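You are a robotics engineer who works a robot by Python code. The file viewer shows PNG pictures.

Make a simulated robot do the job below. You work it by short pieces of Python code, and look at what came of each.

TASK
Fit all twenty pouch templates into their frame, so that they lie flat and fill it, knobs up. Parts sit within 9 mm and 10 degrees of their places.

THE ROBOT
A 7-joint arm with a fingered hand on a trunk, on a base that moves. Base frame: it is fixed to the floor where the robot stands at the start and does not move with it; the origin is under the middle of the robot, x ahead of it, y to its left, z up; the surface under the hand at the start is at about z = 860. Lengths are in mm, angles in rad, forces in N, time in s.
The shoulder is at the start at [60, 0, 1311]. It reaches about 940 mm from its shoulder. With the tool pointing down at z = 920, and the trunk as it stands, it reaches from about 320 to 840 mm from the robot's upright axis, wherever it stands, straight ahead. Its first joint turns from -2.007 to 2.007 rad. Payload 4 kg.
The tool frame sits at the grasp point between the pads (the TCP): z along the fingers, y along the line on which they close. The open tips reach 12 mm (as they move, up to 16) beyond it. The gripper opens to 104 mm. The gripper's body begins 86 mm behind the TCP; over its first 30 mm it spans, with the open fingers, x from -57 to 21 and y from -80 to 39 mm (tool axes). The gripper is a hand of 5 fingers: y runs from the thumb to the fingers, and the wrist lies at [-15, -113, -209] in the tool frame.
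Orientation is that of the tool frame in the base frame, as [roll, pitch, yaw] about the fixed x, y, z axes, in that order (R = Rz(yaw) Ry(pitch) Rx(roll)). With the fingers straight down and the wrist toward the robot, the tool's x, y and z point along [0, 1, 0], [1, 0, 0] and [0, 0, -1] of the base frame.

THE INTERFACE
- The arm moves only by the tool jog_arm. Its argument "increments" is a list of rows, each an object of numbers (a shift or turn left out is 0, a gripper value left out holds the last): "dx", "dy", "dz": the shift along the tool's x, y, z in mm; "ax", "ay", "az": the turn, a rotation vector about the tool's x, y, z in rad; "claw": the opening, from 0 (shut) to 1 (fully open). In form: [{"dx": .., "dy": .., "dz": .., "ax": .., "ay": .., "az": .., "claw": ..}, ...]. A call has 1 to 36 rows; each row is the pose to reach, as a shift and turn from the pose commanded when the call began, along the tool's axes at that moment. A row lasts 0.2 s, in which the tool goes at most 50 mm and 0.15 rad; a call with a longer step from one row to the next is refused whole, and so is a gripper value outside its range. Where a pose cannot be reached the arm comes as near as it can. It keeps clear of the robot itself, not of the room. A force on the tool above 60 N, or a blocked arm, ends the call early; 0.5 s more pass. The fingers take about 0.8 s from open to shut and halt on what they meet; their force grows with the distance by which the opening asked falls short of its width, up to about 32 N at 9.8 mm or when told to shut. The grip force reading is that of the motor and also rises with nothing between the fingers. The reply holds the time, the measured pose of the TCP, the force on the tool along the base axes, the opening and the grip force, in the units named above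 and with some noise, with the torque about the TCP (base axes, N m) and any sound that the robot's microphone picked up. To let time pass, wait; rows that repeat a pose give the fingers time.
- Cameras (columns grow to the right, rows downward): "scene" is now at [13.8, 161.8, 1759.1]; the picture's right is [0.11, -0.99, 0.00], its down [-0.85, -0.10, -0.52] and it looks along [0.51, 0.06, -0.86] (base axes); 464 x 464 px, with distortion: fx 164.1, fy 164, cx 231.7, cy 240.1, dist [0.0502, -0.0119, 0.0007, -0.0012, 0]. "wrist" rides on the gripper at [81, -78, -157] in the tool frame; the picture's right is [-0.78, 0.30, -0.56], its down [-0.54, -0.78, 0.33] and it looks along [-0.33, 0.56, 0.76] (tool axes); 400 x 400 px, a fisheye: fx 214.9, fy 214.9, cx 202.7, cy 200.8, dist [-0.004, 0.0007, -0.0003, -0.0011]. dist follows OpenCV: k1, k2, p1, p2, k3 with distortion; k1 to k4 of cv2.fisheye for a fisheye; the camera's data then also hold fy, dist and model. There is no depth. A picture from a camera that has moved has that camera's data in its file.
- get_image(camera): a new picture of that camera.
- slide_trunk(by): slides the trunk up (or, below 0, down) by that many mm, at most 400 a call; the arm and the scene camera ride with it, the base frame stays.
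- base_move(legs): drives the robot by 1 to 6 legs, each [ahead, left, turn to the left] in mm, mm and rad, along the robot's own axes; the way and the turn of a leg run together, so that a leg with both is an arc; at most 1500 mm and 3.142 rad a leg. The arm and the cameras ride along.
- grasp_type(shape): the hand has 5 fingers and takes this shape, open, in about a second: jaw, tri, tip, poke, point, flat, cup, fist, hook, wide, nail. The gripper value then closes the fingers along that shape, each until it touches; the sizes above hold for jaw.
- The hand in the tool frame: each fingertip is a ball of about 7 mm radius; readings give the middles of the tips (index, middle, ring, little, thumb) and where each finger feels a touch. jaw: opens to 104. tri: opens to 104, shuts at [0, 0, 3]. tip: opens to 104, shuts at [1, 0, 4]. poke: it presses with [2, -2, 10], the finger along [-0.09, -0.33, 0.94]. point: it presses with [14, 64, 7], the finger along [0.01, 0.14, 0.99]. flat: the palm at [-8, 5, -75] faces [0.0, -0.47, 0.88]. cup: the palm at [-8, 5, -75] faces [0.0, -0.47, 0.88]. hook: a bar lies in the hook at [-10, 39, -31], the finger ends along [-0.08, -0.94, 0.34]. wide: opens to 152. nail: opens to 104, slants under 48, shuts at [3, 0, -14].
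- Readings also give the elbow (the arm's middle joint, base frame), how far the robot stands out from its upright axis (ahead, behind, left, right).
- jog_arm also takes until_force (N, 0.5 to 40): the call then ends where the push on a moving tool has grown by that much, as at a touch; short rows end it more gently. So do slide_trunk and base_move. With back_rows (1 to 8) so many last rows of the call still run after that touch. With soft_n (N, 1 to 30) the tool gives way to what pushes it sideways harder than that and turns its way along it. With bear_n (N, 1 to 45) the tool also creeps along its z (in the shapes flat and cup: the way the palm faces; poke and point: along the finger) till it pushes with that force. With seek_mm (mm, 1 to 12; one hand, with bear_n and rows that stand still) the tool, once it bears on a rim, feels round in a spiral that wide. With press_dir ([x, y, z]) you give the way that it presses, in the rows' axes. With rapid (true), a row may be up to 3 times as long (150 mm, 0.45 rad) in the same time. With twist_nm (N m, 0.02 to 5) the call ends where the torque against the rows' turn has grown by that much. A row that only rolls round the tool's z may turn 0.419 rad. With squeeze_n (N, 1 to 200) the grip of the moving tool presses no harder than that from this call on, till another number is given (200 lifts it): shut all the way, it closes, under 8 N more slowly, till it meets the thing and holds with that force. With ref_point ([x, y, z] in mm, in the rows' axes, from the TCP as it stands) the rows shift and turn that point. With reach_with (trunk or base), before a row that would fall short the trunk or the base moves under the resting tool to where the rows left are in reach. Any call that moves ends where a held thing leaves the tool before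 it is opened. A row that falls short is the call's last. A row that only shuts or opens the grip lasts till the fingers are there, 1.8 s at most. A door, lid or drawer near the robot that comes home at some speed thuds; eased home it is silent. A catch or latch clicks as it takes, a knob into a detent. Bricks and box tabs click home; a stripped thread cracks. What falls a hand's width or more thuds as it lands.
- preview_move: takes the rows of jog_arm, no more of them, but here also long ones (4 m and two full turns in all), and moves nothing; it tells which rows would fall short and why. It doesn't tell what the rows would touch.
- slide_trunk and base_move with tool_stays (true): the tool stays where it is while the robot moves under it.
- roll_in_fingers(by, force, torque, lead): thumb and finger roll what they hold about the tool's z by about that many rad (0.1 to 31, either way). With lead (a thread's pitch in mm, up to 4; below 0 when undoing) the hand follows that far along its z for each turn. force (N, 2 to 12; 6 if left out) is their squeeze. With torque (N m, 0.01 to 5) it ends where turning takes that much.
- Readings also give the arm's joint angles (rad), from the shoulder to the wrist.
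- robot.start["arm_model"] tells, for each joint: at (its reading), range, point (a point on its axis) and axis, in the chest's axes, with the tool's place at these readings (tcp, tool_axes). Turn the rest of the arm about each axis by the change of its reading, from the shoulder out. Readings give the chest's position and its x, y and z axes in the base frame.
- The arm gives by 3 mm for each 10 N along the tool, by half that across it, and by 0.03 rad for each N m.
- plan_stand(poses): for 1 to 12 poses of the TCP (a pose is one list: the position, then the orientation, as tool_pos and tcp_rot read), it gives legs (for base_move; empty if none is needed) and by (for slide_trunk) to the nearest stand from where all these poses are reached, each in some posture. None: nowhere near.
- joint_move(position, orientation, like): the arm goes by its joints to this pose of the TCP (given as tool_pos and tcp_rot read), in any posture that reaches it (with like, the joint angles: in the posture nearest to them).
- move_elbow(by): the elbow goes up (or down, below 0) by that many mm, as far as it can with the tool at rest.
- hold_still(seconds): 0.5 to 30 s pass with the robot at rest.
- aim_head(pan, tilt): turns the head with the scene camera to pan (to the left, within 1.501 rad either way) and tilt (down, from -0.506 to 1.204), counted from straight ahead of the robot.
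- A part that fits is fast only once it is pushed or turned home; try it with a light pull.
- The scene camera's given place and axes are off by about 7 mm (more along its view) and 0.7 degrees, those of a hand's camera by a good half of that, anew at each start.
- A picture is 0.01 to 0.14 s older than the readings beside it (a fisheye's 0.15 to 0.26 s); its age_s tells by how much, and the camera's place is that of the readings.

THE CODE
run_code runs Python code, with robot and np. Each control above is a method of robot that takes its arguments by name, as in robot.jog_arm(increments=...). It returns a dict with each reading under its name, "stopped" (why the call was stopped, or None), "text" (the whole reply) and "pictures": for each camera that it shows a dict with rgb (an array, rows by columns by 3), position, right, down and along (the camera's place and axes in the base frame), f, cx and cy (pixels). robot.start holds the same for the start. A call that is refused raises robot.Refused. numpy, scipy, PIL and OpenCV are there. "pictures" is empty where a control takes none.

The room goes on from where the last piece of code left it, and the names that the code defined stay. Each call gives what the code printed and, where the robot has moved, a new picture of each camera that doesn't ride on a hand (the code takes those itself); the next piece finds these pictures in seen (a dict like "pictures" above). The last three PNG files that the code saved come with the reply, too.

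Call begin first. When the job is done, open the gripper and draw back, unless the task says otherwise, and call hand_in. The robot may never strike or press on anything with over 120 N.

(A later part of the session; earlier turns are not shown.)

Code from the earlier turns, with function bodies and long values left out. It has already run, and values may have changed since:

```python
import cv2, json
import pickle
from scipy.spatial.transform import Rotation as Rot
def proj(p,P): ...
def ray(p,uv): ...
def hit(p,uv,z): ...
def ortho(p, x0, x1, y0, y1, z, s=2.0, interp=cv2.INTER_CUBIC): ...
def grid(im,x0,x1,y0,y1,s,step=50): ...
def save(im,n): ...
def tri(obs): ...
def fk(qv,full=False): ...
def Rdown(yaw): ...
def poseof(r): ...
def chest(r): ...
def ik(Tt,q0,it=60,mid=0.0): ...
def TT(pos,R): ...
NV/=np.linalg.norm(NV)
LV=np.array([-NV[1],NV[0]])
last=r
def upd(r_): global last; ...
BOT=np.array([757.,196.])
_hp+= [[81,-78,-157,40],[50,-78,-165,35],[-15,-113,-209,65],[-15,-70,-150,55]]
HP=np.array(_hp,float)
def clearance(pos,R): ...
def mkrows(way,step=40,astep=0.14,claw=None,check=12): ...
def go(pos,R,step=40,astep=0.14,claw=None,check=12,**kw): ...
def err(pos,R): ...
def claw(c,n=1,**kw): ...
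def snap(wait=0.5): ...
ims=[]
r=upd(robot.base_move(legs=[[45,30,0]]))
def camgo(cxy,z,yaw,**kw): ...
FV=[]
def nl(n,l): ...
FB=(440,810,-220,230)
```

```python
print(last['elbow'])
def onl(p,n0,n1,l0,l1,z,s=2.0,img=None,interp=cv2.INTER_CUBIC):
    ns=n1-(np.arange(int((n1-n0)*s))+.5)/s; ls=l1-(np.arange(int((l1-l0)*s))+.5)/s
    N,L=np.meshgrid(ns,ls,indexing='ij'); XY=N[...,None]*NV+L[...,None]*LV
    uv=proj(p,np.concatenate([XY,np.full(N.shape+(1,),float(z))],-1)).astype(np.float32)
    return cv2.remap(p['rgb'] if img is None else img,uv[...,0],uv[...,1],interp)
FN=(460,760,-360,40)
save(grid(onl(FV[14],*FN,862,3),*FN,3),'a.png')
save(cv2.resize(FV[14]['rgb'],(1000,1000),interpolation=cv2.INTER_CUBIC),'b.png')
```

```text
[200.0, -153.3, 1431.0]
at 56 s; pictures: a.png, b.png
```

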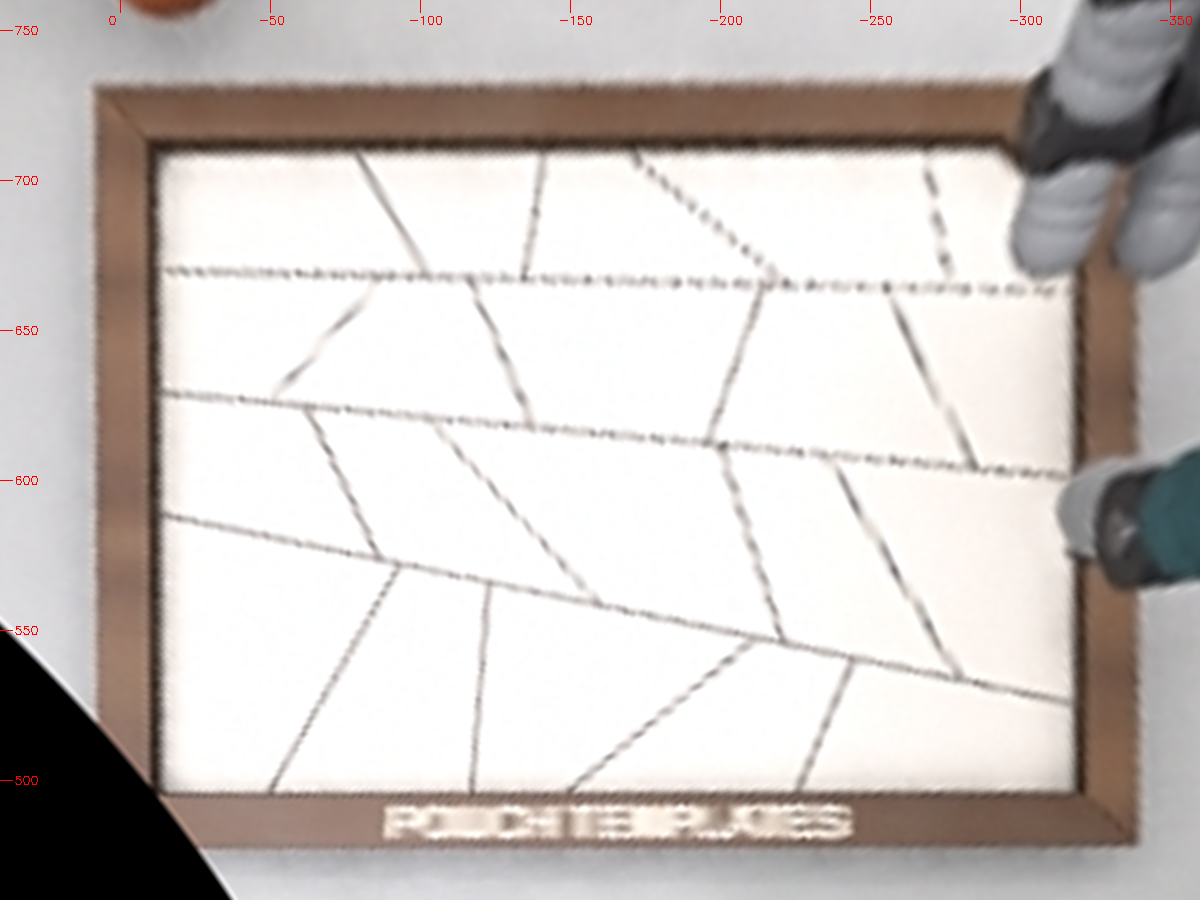

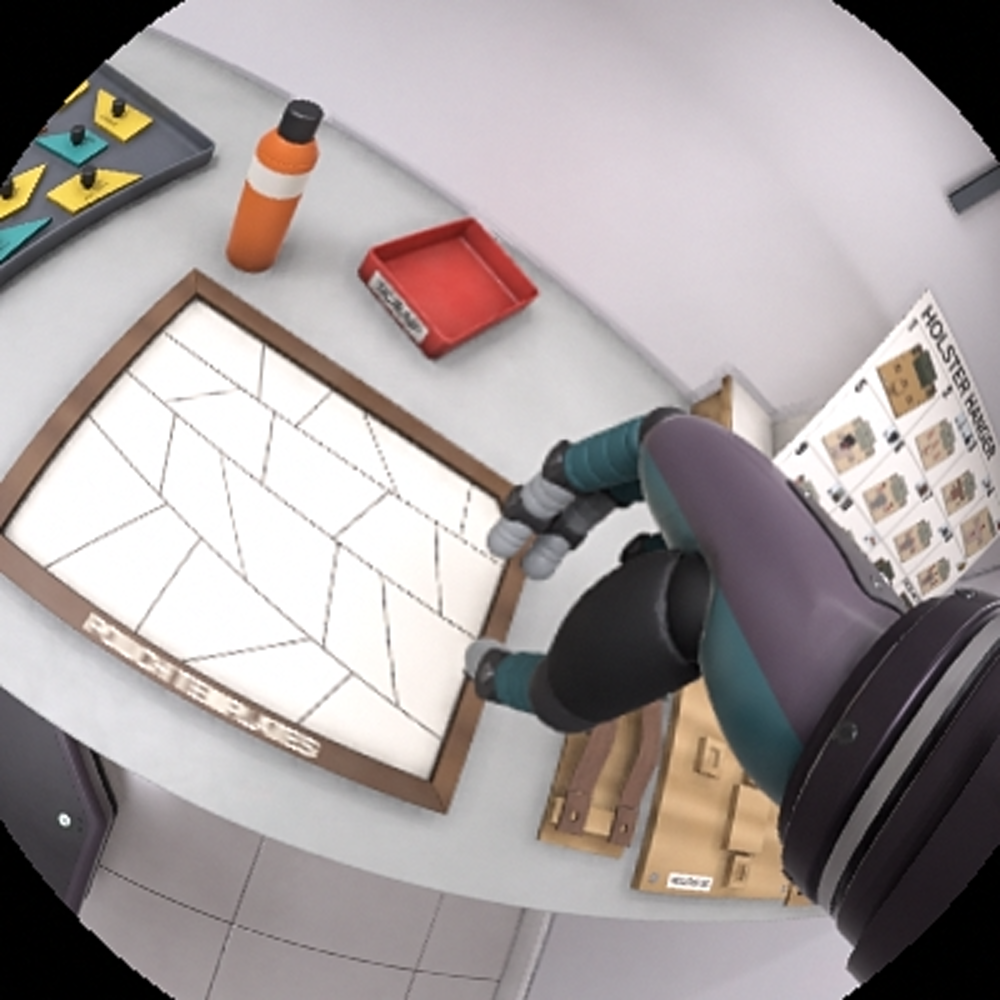

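```python
from scipy.optimize import least_squares
from scipy.ndimage import map_coordinates, gaussian_filter
LPX=[(165,271,1070,292),(165,393,1065,476),(165,515,1070,704),
(358,153,428,276),(544,153,524,279),(633,153,778,284),(925,150,951,288),
(377,277,273,401),(470,279,532,426),(764,285,709,442),(889,288,976,466),
(307,407,382,560),(432,418,601,604),(721,444,783,642),(831,454,962,680),
(400,565,270,792),(489,582,472,792),(759,637,570,792),(853,657,799,790)]
LINES0=np.array([[nl(760-a[1]/3,40-a[0]/3),nl(760-a[3]/3,40-a[2]/3)] for a in LPX])
def setcam(w,pos,Rc):
    v=dict(w); v['position']=np.array(pos); v['right'],v['down'],v['along']=Rc[:,0],Rc[:,1],Rc[:,2]; return v
def camR(w):
    U,_,Vt=np.linalg.svd(np.array([w['right'],w['down'],w['along']]).T); return U@Vt
hs=[(w['tR'].T@(w['position']-w['tp']),w['tR'].T@camR(w)) for w in FV]
print(np.array([h[0] for h in hs]).round(1))
HE_t0=np.mean([h[0] for h in hs],0); HE_R0=Rot.from_matrix([h[1] for h in hs]).mean().as_matrix()
print(HE_R0.round(4), np.array([Rot.from_matrix(HE_R0.T@h[1]).as_rotvec() for h in hs]).std(0))
def samp(img,uv,order=1):
    return map_coordinates(img,[uv[...,1],uv[...,0]],order=order,mode='constant',cval=0)
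def detect_lines(w,LN,z,rng,ds=2.5,end=4):
    g=w['rgb'].astype(float).mean(-1); out=[]
    for li,(a,b) in enumerate(LN):
        L=np.linalg.norm(b-a); t=(b-a)/L; nn=np.array([-t[1],t[0]])
        ss=np.arange(end,L-end,ds); off=np.arange(-rng-3,rng+3.01,0.25); al=np.array([-1.2,-.4,.4,1.2])
        P=a+ (ss[:,None,None,None]+al[None,None,:,None])*t+off[None,:,None,None]*nn
        uv=proj(w,np.concatenate([P,np.full(P.shape[:-1]+(1,),z)],-1))
        pr=samp(g,uv).mean(-1)
        for k in range(len(ss)):
            y=pr[k]; i=12+np.argmin(y[12:-12]); lo,hi=y[i-12:i-9].mean(),y[i+10:i+13].mean(); bg=(lo+hi)/2
            if min(lo,hi)<165 or abs(lo-hi)>14 or bg-y[i]<14 or y[i]<70: continue
            d=np.maximum(bg-y[i-10:i+11]-0.25*(bg-y[i]),0); o=(d*off[i-10:i+11]).sum()/d.sum()
            Q=a+ss[k]*t+o*nn; out.append([li,*proj(w,np.r_[Q,z])])
    return np.array(out)
def lres(w,LN,z,D):
    H=hit(w,D[:,1:3],z)[:,:2]; li=D[:,0].astype(int); a=LN[li,0]; t=LN[li,1]-a; t/=np.linalg.norm(t,axis=1,keepdims=True)
    return (H-a)[:,0]*-t[:,1]+(H-a)[:,1]*t[:,0]
def pert(w,x): return setcam(w,w['position']+x[:3],Rot.from_rotvec(x[3:6]/200).as_matrix()@camR(w))
FD=[];FC=[]
for w in FV:
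    v=w
    for rng in (9,5,2):
        D=detect_lines(v,LINES0,862,rng)
        f=least_squares(lambda x:np.r_[lres(pert(w,x),LINES0,862,D),x*0.05],np.zeros(6),loss='soft_l1',f_scale=0.4)
        v=pert(w,f.x)
    FD.append(D);FC.append(v); print(len(D),np.std(f.fun[:-6]).round(2),f.x.round(1))
```

```text
[[  81.   -79.8 -156.2]
 [  81.1  -77.1 -157.3]
 [  80.7  -79.1 -157.9]
 [  80.6  -77.4 -158.5]
 [  79.9  -77.5 -157.2]
 [  81.   -78.4 -157.7]
 [  81.4  -78.8 -156.1]
 [  81.9  -78.  -157.8]
 [  79.1  -78.5 -156.7]
 [  81.1  -76.9 -157.3]
 [  81.4  -77.7 -156.2]
 [  79.9  -76.7 -157. ]
 [  80.8  -77.2 -158.7]
 [  81.9  -78.  -157.3]
 [  81.4  -76.9 -156.3]]
[[-0.7762 -0.5347 -0.3341]
 [ 0.2959 -0.7768  0.5559]
 [-0.5568  0.3326  0.7612]] [0.00133719 0.00097475 0.00124509]
632 0.39 [ 2.9  3.   0.3 -1.   1.7  0.5]
534 0.35 [-0.6  1.2 -0.5  0.3  0.8  0.1]
601 0.39 [ 2.2  3.5 -1.6 -1.4  0.4  0.3]
444 0.43 [ 4.   1.2 -0.3 -0.1  2.9  0.9]
594 0.4 [ 1.1  0.8  0.8 -0.4  1.2  0.6]
588 0.41 [-1.6 -1.3 -1.  -0.5 -0.2  0.1]
509 0.46 [-0.2 -3.7 -1.  -0.2 -0.   0.1]
594 0.41 [ 1.8 -4.4 -0.5 -0.9 -0.5  0.2]
557 0.39 [-1.7 -0.5 -1.5  0.3  0.5 -0. ]
461 0.36 [-0.9  1.4 -1.2  1.   0.6  0.1]
544 0.42 [4.1 4.  0.7 0.1 1.7 0. ]
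628 0.39 [ 8.1  5.1 -1.4 -1.2  1.6  0. ]
481 0.4 [ 7.2  4.9 -1.7 -1.9  0.6  0.6]
558 0.42 [ 5.4  4.7  0.3 -1.6  1.   0.5]
615 0.41 [ 0.6 -0.2  0.9 -0.1  0.5 -0. ]
at 56 s; pictures: none, as the robot has not moved
```

```python
from scipy.sparse import lil_matrix
NRM=np.array([[-(b-a)[1],(b-a)[0]]/np.linalg.norm(b-a) for a,b in LINES0])
def hecam(w,he): return w['tp']+w['tR']@(HE_t0+he[:3]), w['tR']@Rot.from_rotvec(he[3:6]/200).as_matrix()@HE_R0
def ba(FV,FD,x0=None,intr=False):
    nv=len(FV)
    def un(x): return LINES0+x[:38].reshape(19,2,1)*NRM[:,None,:], 862+x[38], x[39:45], x[45:49], x[49:].reshape(nv,6)
    def view(i,he,dx,ii):
        v=setcam(FV[i],*hecam(FV[i],he)); 
        v['f']=v['fy']=214.9+ii[0]; v['cx']=202.7+ii[1]; v['cy']=200.8+ii[2]; v['dist']=FV[i]['dist']+np.array([ii[3]/200,0,0,0])
        # perturb about the TCP
        Rr=Rot.from_rotvec(dx[3:6]/200).as_matrix()
        return setcam(v,FV[i]['tp']+Rr@(v['position']-FV[i]['tp'])+dx[:3],Rr@camR(v))
    def fun(x):
        LN,z,he,ii,dx=un(x)
        return np.concatenate([lres(view(i,he,dx[i],ii),LN,z,FD[i])/0.4 for i in range(nv)]+[dx.ravel()/0.8,he/5,ii*(0.3 if intr else 1e3)])
    if x0 is None: x0=np.zeros(49+6*nv)
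    f=least_squares(fun,x0,loss='soft_l1',f_scale=1.5)
    LN,z,he,ii,dx=un(f.x)
    return f,LN,z,he,ii,dx,[view(i,he,dx[i],ii) for i in range(nv)]
f,LN,zf,he,ii,dx,FC=ba(FV,FD)
FD=[detect_lines(v,LN,zf,1.5) for v in FC]
for intr in (True,False):
    f,LN,zf,he,ii,dx,FC=ba(FV,FD,f.x,intr)
    print(f.cost,'z',zf,'he',he.round(2),'ii',ii.round(2)); print(dx.round(1)); print([lres(v,LN,zf,D).std().round(2) for v,D in zip(FC,FD)])
```

```text
428.7013967389846 z 867.2355457526915 he [ 2.41 -2.05 -0.    0.81 -0.56  0.5 ] ii [ 0.88  0.73  1.18 -0.24]
[[-1.1  0.3 -1.4 -0.1  0.2  0.3]
 [ 0.3 -0.1  0.4 -0.1  0.  -0.3]
 [-0.5 -0.5  0.2  0.  -0.1  0.2]
 [-0.4  0.5  0.9  0.4  0.2  0.3]
 [ 0.3 -0.1  0.8 -0.1  0.3  0.1]
 [-0.5 -0.2  0.3  0.1  0.1  0.1]
 [-0.6 -0.  -1.  -0.2  0.   0.4]
 [-0.1  0.  -0.1  0.1  0.  -0.3]
 [ 0.8 -0.6 -0.6  0.4 -0.  -0.2]
 [ 0.4 -0.2 -0.  -0.4  0.  -0.5]
 [ 0.8  0.3  0.2  0.1 -0.1 -0.3]
 [-0.7 -0.7  0.1 -0.6 -0.  -0.1]
 [-0.5  0.6  1.2 -0.4 -0.   0.1]
 [ 0.5  1.3 -0.5 -0.1  0.2  0.2]
 [ 2.  -0.3 -0.7 -0.1  0.4 -0.2]]
[np.float64(0.11), np.float64(0.13), np.float64(0.08), np.float64(0.06), np.float64(0.1), np.float64(0.14), np.float64(0.14), np.float64(0.16), np.float64(0.11), np.float64(0.14), np.float64(0.19), np.float64(0.11), np.float64(0.07), np.float64(0.11), np.float64(0.23)]
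465.26636124952466 z 868.1124464877006 he [ 2.51 -1.41 -0.24  0.31  0.12 -0.03] ii [ 0.  0.  0. -0.]
[[-1.   0.4 -1.4 -0.3  0.2  0.3]
 [ 0.3 -0.1  0.3 -0.1 -0.  -0.2]
 [-0.6 -0.4  0.3  0.1 -0.5  0.2]
 [-0.6  0.4  1.2  0.4 -0.2  0.3]
 [ 0.3 -0.2  1.  -0.1  0.6  0. ]
 [-0.5 -0.2  0.3 -0.1  0.1  0.1]
 [-0.5 -0.  -1.2 -0.1  0.   0.4]
 [-0.2  0.1 -0.1 -0.2 -0.1 -0.3]
 [ 0.8 -0.7 -0.7  0.7 -0.1 -0. ]
 [ 0.5 -0.3 -0.2 -0.3 -0.  -0.2]
 [ 0.8  0.3  0.3  0.3  0.  -0.3]
 [-0.7 -0.7  0.2 -0.3 -0.  -0.1]
 [-0.5  0.7  1.4 -0.6 -0.2  0. ]
 [ 0.6  1.1 -0.6  0.1  0.2  0.1]
 [ 2.2 -0.1 -0.8 -0.3  0.5 -0.2]]
[np.float64(0.13), np.float64(0.13), np.float64(0.1), np.float64(0.08), np.float64(0.1), np.float64(0.14), np.float64(0.15), np.float64(0.16), np.float64(0.12), np.float64(0.14), np.float64(0.19), np.float64(0.12), np.float64(0.09), np.float64(0.12), np.float64(0.23)]
at 56 s; pictures: none, as the robot has not moved
```

```python
HE_t=HE_t0+he[:3]; HE_R=Rot.from_rotvec(he[3:6]/200).as_matrix()@HE_R0
def kin(w): return setcam(w,w['tp']+w['tR']@HE_t,w['tR']@HE_R)
TV=[]
go([*nl(540,100),1030],np.radians(105))
for (n,l,z,yaw) in [(520,330,1040,120),(500,230,950,120),(620,260,950,120),(720,280,950,120),(720,440,950,130),(620,420,950,130),(520,420,950,130),(560,540,950,110),(680,540,960,110),(640,400,1040,120)]:
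    pos,R=camgo(nl(n,l),z,yaw); w=snap(0.7); TV.append(w); e=err(pos,R); print(e[0].round(1),e[1].round(3),w['q'],last['elbow'])
TN=(430,930,90,620)
save(np.vstack([np.hstack([onl(kin(w),*TN,868,0.85) for w in TV[i:i+3]]) for i in (1,4,7)]),'a.png')
save(grid(onl(kin(TV[0]),*TN,868,2.2),*TN,2.2),'b.png')
```

```text
[-1.4 -2.7 -0.5] [-0.007 -0.007  0.   ] [-0.18   0.714  0.117  2.049  0.244 -0.272 -0.264] [332.3, 268.0, 1578.3]
[ 0.6  3.  -2.2] [0.002 0.003 0.   ] [ 0.195  0.981  0.197  2.08  -0.131 -0.525 -0.257] [413.7, 188.2, 1505.5]
[0.2 0.8 2.3] [ 0.002  0.003 -0.001] [ 0.073  1.073  0.182  1.674 -0.054 -0.23  -0.236] [422.4, 228.0, 1478.1]
[ 0.1  0.1 -2.7] [0.001 0.002 0.001] [ 0.002  1.211  0.157  1.264 -0.031  0.035 -0.218] [441.3, 255.3, 1433.4]
[-0.1  0.6  0.9] [ 0.002 -0.006 -0.003] [-0.319  1.326  0.073  0.983  0.01   0.194 -0.126] [403.9, 356.5, 1394.2]
[-0.8 -1.5  1.1] [-0.002  0.002  0.006] [-0.36   1.133  0.044  1.464  0.035 -0.106 -0.093] [379.1, 353.3, 1460.7]
[ 0.1  1.3 -1.6] [-0.002  0.002 -0.001] [-0.466  1.021  0.012  1.81   0.103 -0.339 -0.068] [342.8, 368.1, 1494.1]
[ 1.2 -0.3  2. ] [ 0.004 -0.001 -0.002] [-1.107  1.216 -0.565  1.534  0.817  0.033  0.115] [186.9, 487.1, 1431.8]
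[-0.8  0.6 -0.1] [ 0.002 -0.002 -0.002] [-0.923  1.372 -0.688  1.117  0.764  0.293  0.159] [250.6, 485.5, 1378.6]
[ 1.5 -1.2  0.2] [-0.003  0.006  0.008] [-0.443  0.911 -0.124  1.573  0.55   0.014 -0.393] [333.4, 347.2, 1524.3]
at 81 s; pictures: scene, a.png, b.png
```

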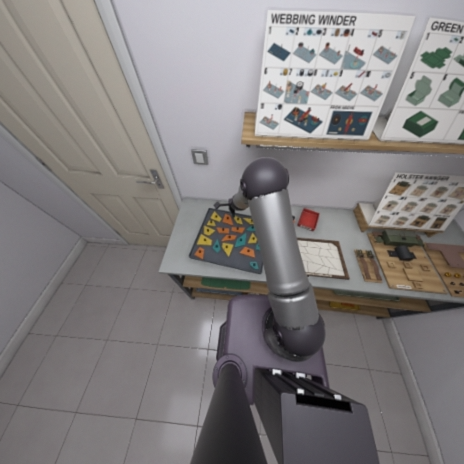

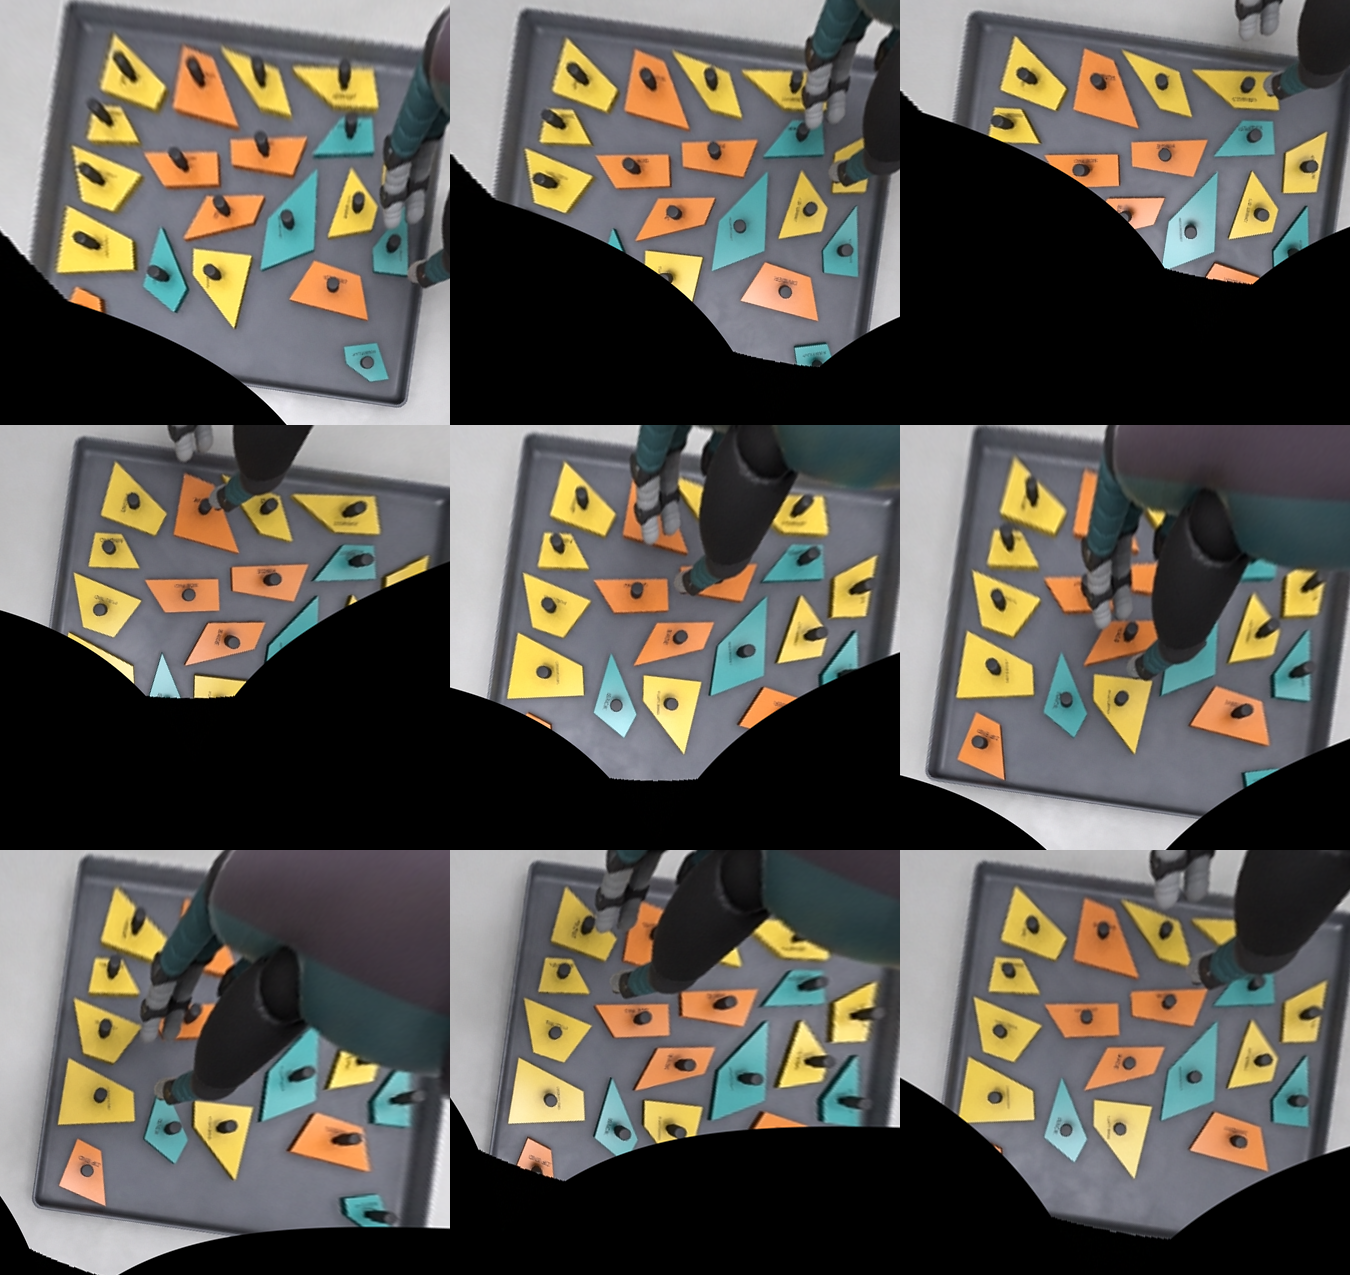

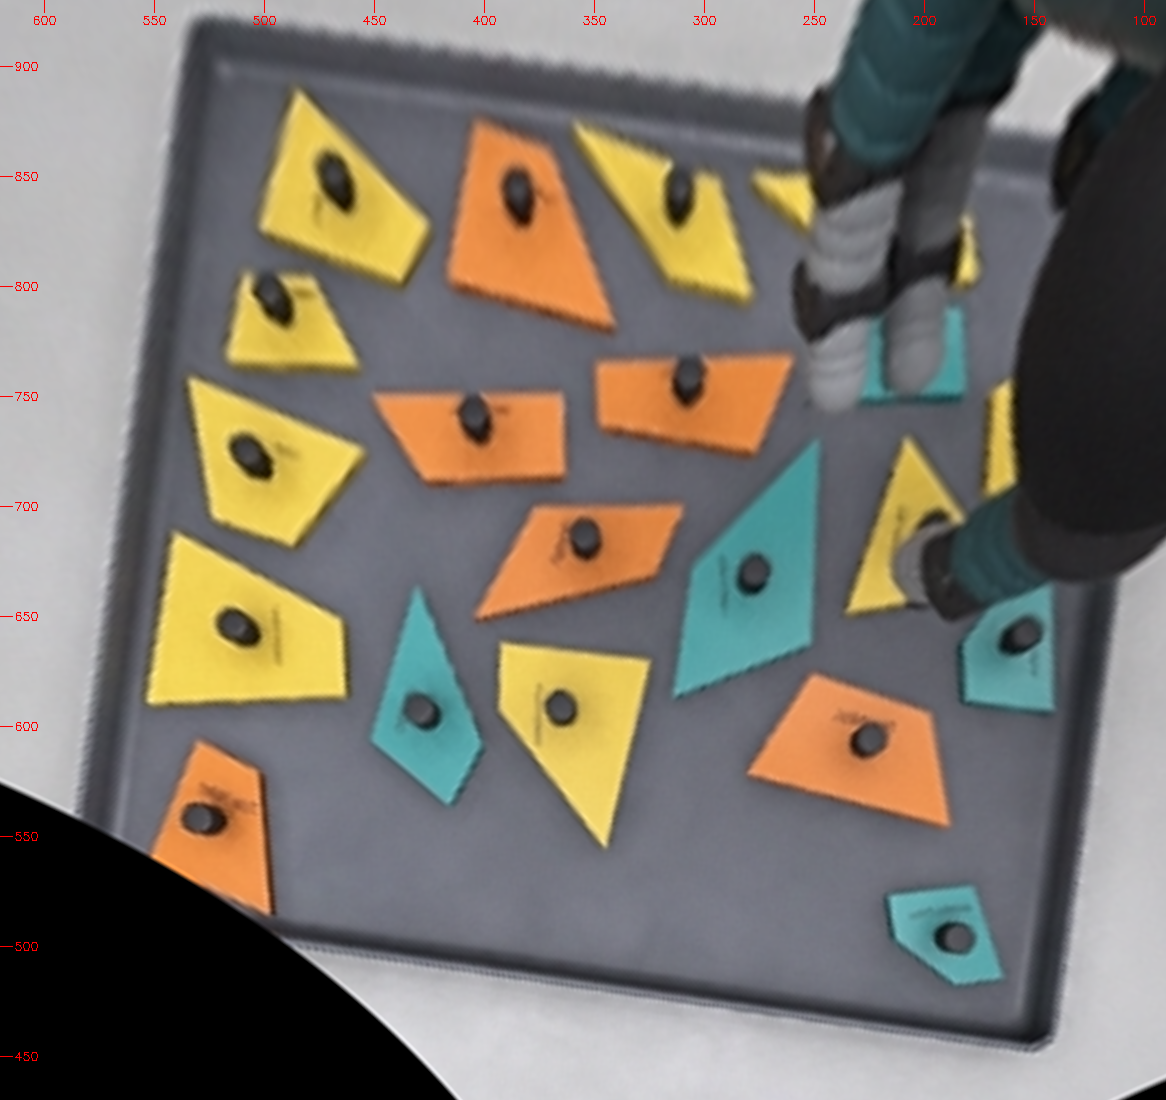

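```python
pickle.dump((FV,TV),open('views.pkl','wb'))
go([*nl(560,220),1000],np.radians(120))
CV=[]
for (n,l,z,yaw) in [(505,187,925,120),(505,187,925,60),(505,187,925,170)]:
    go([*nl(n,l),z],np.radians(yaw)); w=snap(0.7); CV.append(w); TV.append(w)
def crop(w,P,h=40,k=7):
    u,v=np.round(proj(w,P)).astype(int); im=np.pad(w['rgb'],((h,h),(h,h),(0,0)))[v:v+2*h,u:u+2*h]
    return cv2.resize(im,None,fx=k,fy=k,interpolation=cv2.INTER_CUBIC)
save(np.vstack([np.hstack([crop(kin(w),[*nl(505,187),870],30,7) for w in CV]),np.hstack([crop(kin(w),[*nl(590,228),870],30,7) for w in CV])]),'a.png')
save(cv2.resize(CV[0]['rgb'],(1200,1200),interpolation=cv2.INTER_CUBIC),'b.png')
```

```text
at 92 s; pictures: scene, a.png, b.png
```

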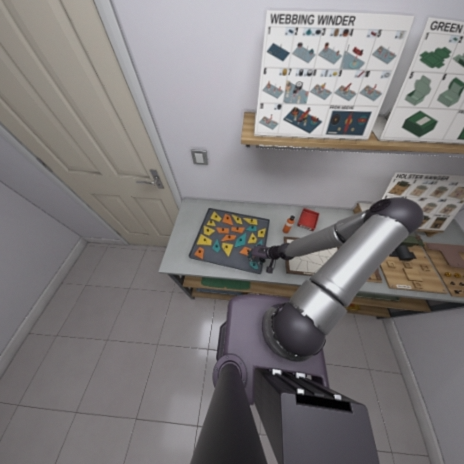

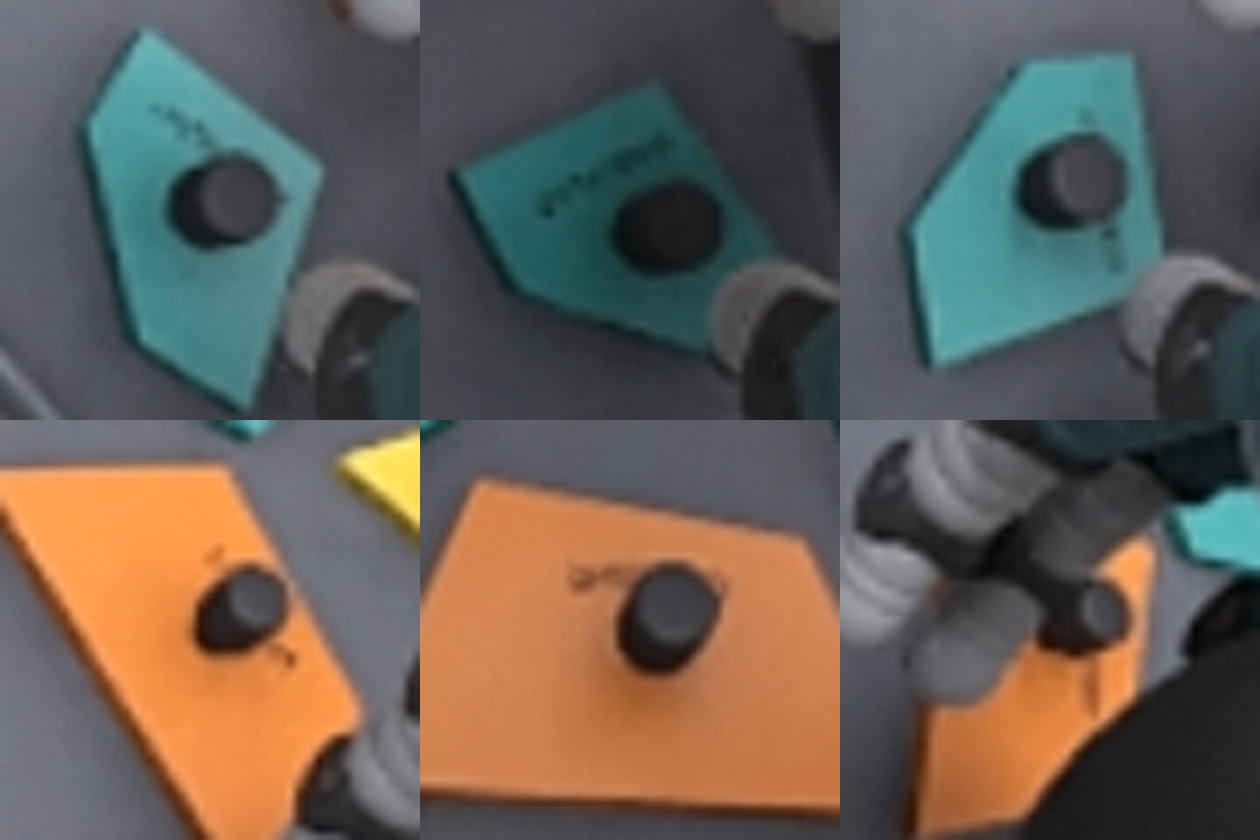

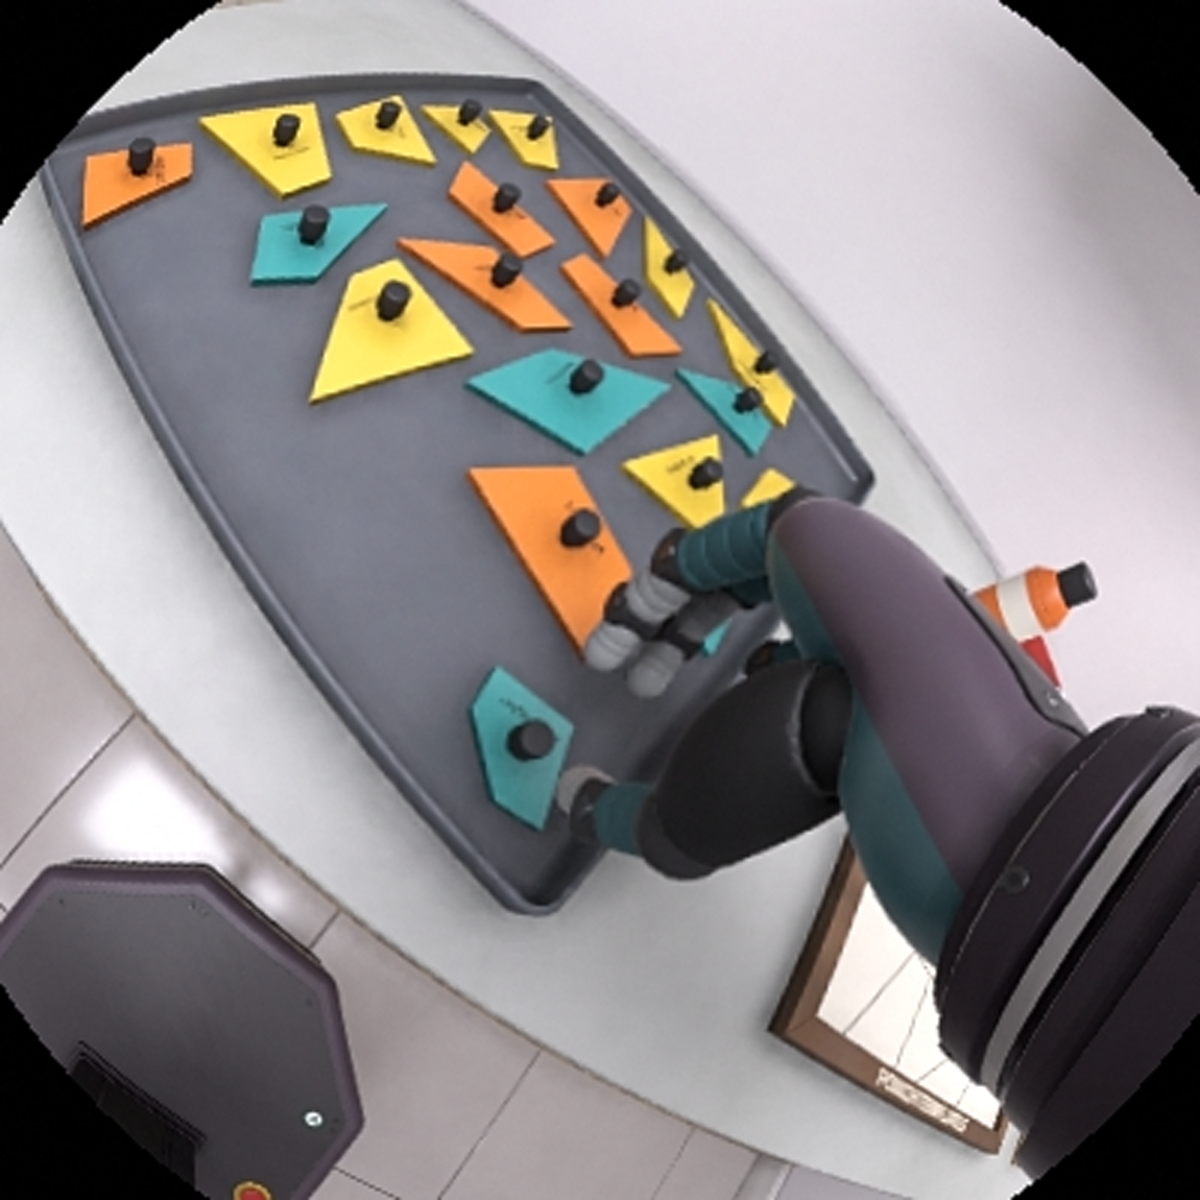

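```python
def colmask(im,c):
    h=cv2.cvtColor(im,cv2.COLOR_RGB2HSV).astype(int); H,S,V=h[...,0],h[...,1],h[...,2]
    if c=='y': return (H>=19)&(H<=34)&(S>70)&(V>110)
    if c=='o': return (H>=4)&(H<=18)&(S>80)&(V>130)
    if c=='t': return (H>=78)&(H<=98)&(S>55)&(V>85)
PC=[('y',840,465),('o',830,385),('y',833,312),('y',828,222),('y',782,490),('o',732,405),('o',747,308),('t',767,205),('y',735,140),('y',718,503),('o',680,355),('t',668,278),('y',685,198),('t',635,158),('y',643,510),('t',605,428),('y',605,365),('o',590,228),('o',555,525),('t',505,187)]
def reducepoly(c,k):
    P=cv2.convexHull(c)[:,0].astype(float)
    while len(P)>k:
        a=np.roll(P,1,0)-P;b=np.roll(P,-1,0)-P; P=np.delete(P,np.argmin(abs(a[:,0]*b[:,1]-a[:,1]*b[:,0])),0)
    return P
def parea(P): return 0.5*np.sum(P[:,0]*np.roll(P[:,1],-1)-np.roll(P[:,0],-1)*P[:,1])
def pcent(P):
    Q=np.roll(P,-1,0); c=P[:,0]*Q[:,1]-Q[:,0]*P[:,1]; return ((P+Q)*c[:,None]).sum(0)/(3*c.sum())
TK=[kin(w) for w in TV]
POLY0=[]
for i,(c,n,l) in enumerate(PC):
    cands=[]
    for vi,w in enumerate(TK[:10]):
        im=onl(w,n-80,n+80,l-80,l+80,868,3); m=colmask(im,c).astype(np.uint8)
        cs,_=cv2.findContours(m,cv2.RETR_EXTERNAL,cv2.CHAIN_APPROX_NONE)
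        cs=[k for k in cs if cv2.pointPolygonTest(cv2.convexHull(k),(240,240),False)>0]
        if not cs: continue
        k=max(cs,key=cv2.contourArea); A=cv2.contourArea(cv2.convexHull(k))
        cands.append((np.linalg.norm(w['position'][:2]-nl(n,l)),A,vi,k))
    med=np.median([a[1] for a in cands]); d,A,vi,k=min([a for a in cands if a[1]>0.92*med],key=lambda a:a[0])
    P=reducepoly(k,5 if i==19 else 4); P=np.array([nl(n+80-(v+.5)/3,l+80-(u+.5)/3) for u,v in P])
    if parea(P)<0: P=P[::-1]
    POLY0.append(P); print(i,c,vi,round(d),round(parea(P)),np.linalg.norm(np.roll(P,-1,0)-P,axis=1).round(1))
def topx(P,B,s): return np.stack([(B[3]-P@LV)*s-.5,(B[1]-P@NV)*s-.5],-1)
def drawp(im,P,B,s,col=(0,0,255),txt=None,closed=True):
    cv2.polylines(im,[np.round(topx(P,B,s)*16).astype(np.int32)],closed,col,1,cv2.LINE_AA,4)
    if txt is not None: cv2.putText(im,str(txt),tuple(topx(P.mean(0),B,s).astype(int)+[12,12]),0,0.7,col,2)
im=onl(TK[9],*TN,868,2.2)
for i,P in enumerate(POLY0): drawp(im,P,TN,2.2,txt=i)
save(im,'a.png')
```

```text
0 y 4 124 3358 [67.8 31.6 82.7 62.4]
1 o 4 125 3790 [66.8 77.4 84.4 35.9]
2 y 3 119 2600 [79.7 37.5 55.1 67.3]
3 y 3 125 3151 [67.8 49.7 46.  93. ]
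4 y 4 80 1752 [42.2 56.  46.5 28.7]
5 o 4 38 2754 [42.1 64.  37.7 83.3]
6 o 3 39 2787 [26.4 70.  48.3 86.4]
7 t 3 92 2116 [50.2 66.7 37.  40.1]
8 y 3 143 2442 [48.3 38.7 70.8 52.4]
9 y 8 55 3239 [36.5 55.9 80.7 64.1]
10 o 9 66 2725 [54.4 77.8 35.4 64.7]
11 t 3 50 4052 [57.7 55.3 93.5 80.4]
12 y 3 91 2485 [83.4 50.  32.5 50.4]
13 t 2 105 2223 [28.  41.8 80.3 63. ]
14 y 8 48 4321 [86.8 35.6 77.8 75.9]
15 t 5 15 2475 [69.6 46.5 33.7 75.5]
16 y 9 50 3449 [73.4 81.4 62.8 32.9]
17 o 1 94 3669 [93.7 50.5 54.  56.8]
18 o 7 18 2488 [55.7 57.7 61.  33.7]
19 t 1 44 1630 [20.  36.1 23.9 41.  40. ]
at 92 s; pictures: a.png
```

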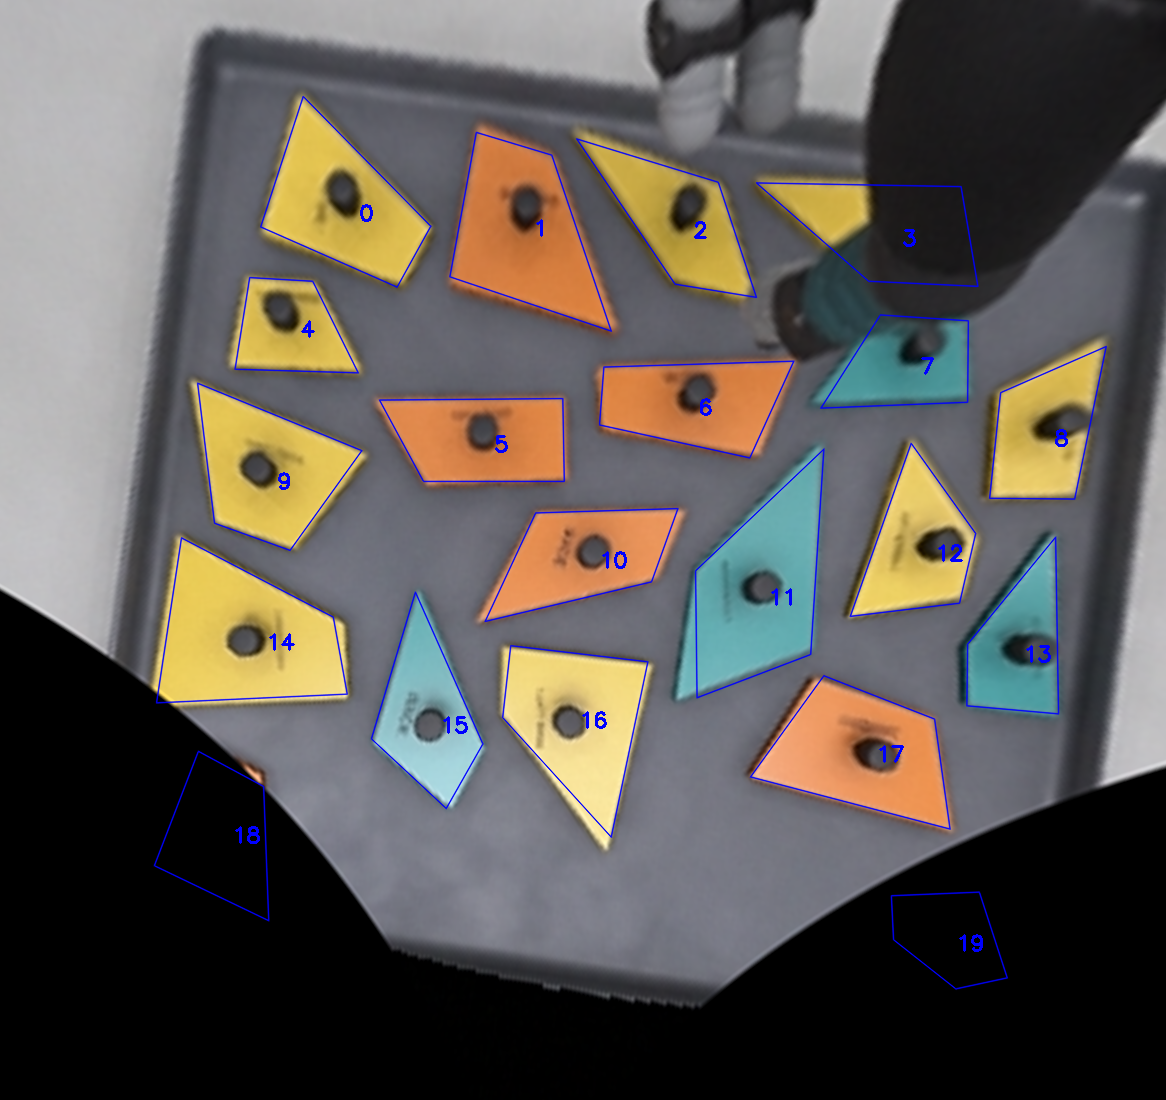

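```python
P=POLY0[11]; j=np.argmin(np.linalg.norm(P-nl(930-697/2.2,620-697/2.2),axis=1)); P[j]=nl(930-701/2.2,620-675/2.2)
hp=np.array([(487,545),(500,515),(508,490),(540,470),(550,445),(575,438),(640,415),(665,405),(700,415),(770,455),(810,490),(860,545),(905,600),(1000,585),(1000,1000),(860,1000),(845,945),(780,870),(780,800),(740,770),(710,715),(700,680),(640,705),(570,735),(545,725),(530,712),(480,700),(463,665),(470,640),(500,642),(545,655),(565,610),(620,565),(600,530),(565,555),(545,580),(520,575),(515,560)])/2.5
HM=np.zeros((400,400),np.uint8); cv2.fillPoly(HM,[np.round(hp).astype(np.int32)],1); HM=cv2.dilate(HM,np.ones((5,5),np.uint8))
blk=(np.max([w['rgb'].max(-1) for w in FV+TV],0)<12).astype(np.uint8); blk=cv2.dilate(blk,np.ones((9,9),np.uint8))
blk[:3]=1;blk[-3:]=1;blk[:,:3]=1;blk[:,-3:]=1
OKM=((HM==0)&(blk==0)).astype(float)
CW={'y':np.array([.45,.55,0.]),'o':np.array([.8,.3,-.1]),'t':np.array([-.1,.75,.35])}
def P3(P,z): return np.concatenate([P,np.full(P.shape[:-1]+(1,),float(z))],-1)
def detect_poly(w,V,c,rng=2.0,ds=2.0,end=3.0,okm=None,ming=8):
    # V: k x 3 top-face vertices (CCW from above). rng in px. returns edge id,u,v,strength
    okm=OKM if okm is None else okm
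    if 'g'+c not in w: w['g'+c]=w['rgb'].astype(float)@CW[c]; w['m'+c]=colmask(w['rgb'],c).astype(float)
    g=w['g'+c]; cm=w['m'+c]; out=[]; cen=proj(w,V.mean(0))
    off=np.arange(-rng-2,rng+2.01,0.25)
    for e in range(len(V)):
        a,b=V[e],V[(e+1)%len(V)]; L=np.linalg.norm(b-a); ss=np.arange(end,L-end+.01,ds)
        if not len(ss): continue
        Pp=a+ss[:,None]*(b-a)/L; uv=proj(w,Pp); t=proj(w,Pp+(b-a)/L*.5)-uv; t/=np.linalg.norm(t,axis=1,keepdims=True)
        nn=np.stack([-t[:,1],t[:,0]],1); nn*=np.sign(((uv-cen)*nn).sum(1,keepdims=True))
        S=uv[:,None,None,:]+off[None,:,None,None]*nn[:,None,None,:]+np.array([-.7,0,.7])[None,None,:,None]*t[:,None,None,:]
        pr=samp(g,S).mean(-1); ok=samp(okm,S[:,:,1]).min(1)>.99
        gr=pr[:,:-4]-pr[:,4:]; o2=off[2:-2]
        for k in np.where(ok)[0]:
            y=gr[k]; i=6+np.argmax(y[6:-6])
            if y[i]<ming or y[i]<y[i-1] or y[i]<y[i+1]: continue
            d=np.maximum(y[i-5:i+6]-0.5*y[i],0); o=(d*o2[i-5:i+6]).sum()/d.sum()
            ins=uv[k]+np.array([[o-2.],[o-3.]])*nn[k]
            if samp(cm,ins).min()<.6: continue
            out.append([e,*(uv[k]+o*nn[k]),y[i]])
    return np.array(out).reshape(-1,4)
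def edges_of(P): return np.stack([P,np.roll(P,-1,0)],1)
def pxres(w,A,B,uv):
    # signed px distance of points from the image of 3D lines A-B
    n=np.cross(A-w['position'],B-w['position']); n/=np.linalg.norm(n,axis=-1,keepdims=True)
    return (ray(w,uv)*n).sum(-1)*215
EO=np.cumsum([0]+[len(P) for P in POLY0])
def tray_det(v,POLY,z,rng):
    out=[]
    for i,P in enumerate(POLY):
        if np.linalg.norm(v['position'][:2]-P.mean(0))>230: continue
        D=detect_poly(v,P3(P,z),PC[i][0],rng); D[:,0]+=EO[i]; out.append(D)
    return np.vstack(out)
NXT=np.concatenate([EO[i]+np.roll(np.arange(len(P)),-1) for i,P in enumerate(POLY0)])
def tray_ba(POLY,z,TD,x0=None):
    V0=np.vstack(POLY); nv=len(TV); m=V0.size
    RY=[ray(setcam(TK[i],np.zeros(3),np.eye(3)),TD[i][:,1:3]) for i in range(nv)]
    def view(i,dx):
        v=TK[i]; Rr=Rot.from_rotvec(dx[3:6]/200).as_matrix()
        return setcam(v,v['tp']+Rr@(v['position']-v['tp'])+dx[:3],Rr@camR(v))
    def fun(x):
        V=P3(V0+x[:m].reshape(-1,2),z+x[m]); dx=x[m+1:].reshape(nv,6); o=[]
        for i in range(nv):
            v=view(i,dx[i]); e=TD[i][:,0].astype(int); n=np.cross(V[e]-v['position'],V[NXT[e]]-v['position']); n/=np.linalg.norm(n,axis=1,keepdims=True)
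            o.append(((RY[i]@camR(v).T)*n).sum(1)*215/0.5)
        return np.concatenate(o+[(dx*[1,1,1,2,2,2]).ravel()/0.8,x[:m]*0.02])
    f=least_squares(fun,np.zeros(m+1+6*nv),loss='soft_l1',f_scale=1.0,max_nfev=15)
    V=V0+f.x[:m].reshape(-1,2); dx=f.x[m+1:].reshape(nv,6)
    return [V[EO[i]:EO[i+1]] for i in range(20)],z+f.x[m],[view(i,dx[i]) for i in range(nv)],dx,f
POLY,zt,TC=POLY0,868.,TK
for rng in (4,2.5,1.5):
    TD=[tray_det(v,POLY,zt,rng) for v in TC]
    POLY,zt,TC,dx,f=tray_ba(POLY,zt,TD); print(zt,[len(d) for d in TD],np.median(abs(f.fun))*.5)
print(dx.round(1))
for i,P in enumerate(POLY): print(i,round(parea(P)),np.linalg.norm(np.roll(P,-1,0)-P,axis=1).round(1))
im=onl(TC[0],*TN,zt,2.2)
for i,P in enumerate(POLY): drawp(im,P,TN,2.2,txt=i)
save(im,'a.png')
```

```text
868.8229818009236 [1110, 775, 1065, 1141, 879, 1056, 785, 482, 762, 1465, 254, 567, 74] 0.062573676172053
868.8114988395968 [1153, 786, 1093, 1172, 920, 1118, 829, 575, 800, 1503, 259, 590, 71] 0.061824844671538315
868.8179657619391 [1158, 786, 1110, 1185, 928, 1120, 835, 579, 809, 1508, 261, 590, 72] 0.06180745083497918
[[-1.3 -1.3  0.3 -0.2  0.3  0.1]
 [-0.4 -0.3 -0.8  0.1  0.6  0.1]
 [ 0.2  0.5  1.   0.3  0.2  0. ]
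 [ 0.4  0.8 -0.9  0.2 -0.1  0.5]
 [-0.  -0.2 -0.2  0.7  0.3 -0. ]
 [ 0.3 -0.9  0.4  0.4  0.2 -0. ]
 [ 0.3 -0.6 -1.7  0.2  0.3  0.1]
 [ 1.1  0.2 -0.1  0.2 -0.  -0. ]
 [ 0.   0.1  0.5  0.   0.2 -0.1]
 [ 0.  -0.5  0.2  0.5  0.5  0.4]
 [-0.4  0.2  0.2  0.1  0.8 -0.2]
 [ 0.3  1.9 -0.4  1.1  0.3 -0. ]
 [-1.   0.5  0.4  0.1 -0.1 -0. ]]
0 3414 [68.7 28.8 85.8 65.7]
1 4036 [73.  79.5 84.9 36.8]
2 2656 [82.9 38.9 54.8 73. ]
3 3157 [67.2 52.2 44.7 94.9]
4 1820 [40.7 60.4 45.3 31.3]
5 2837 [45.2 63.7 36.7 86.4]
6 2901 [28.  72.3 46.6 89.5]
7 2138 [54.2 71.6 38.6 35. ]
8 2457 [47.1 38.8 71.9 54.3]
9 3360 [38.1 54.1 86.5 65.3]
10 2820 [57.4 84.3 33.7 67.1]
11 4293 [59.6 66.8 93.8 82. ]
12 2506 [85.1 52.  27.3 54.8]
13 2217 [25.9 40.  84.1 66.6]
14 4752 [90.3 34.1 85.9 79. ]
15 2508 [73.3 46.4 31.3 78.3]
16 3719 [79.4 87.8 68.2 30. ]
17 3725 [95.2 52.1 56.3 54.1]
18 2616 [59.2 59.9 64.8 30.9]
19 1553 [19.9 34.7 21.4 44.1 38.7]
at 92 s; pictures: a.png
```

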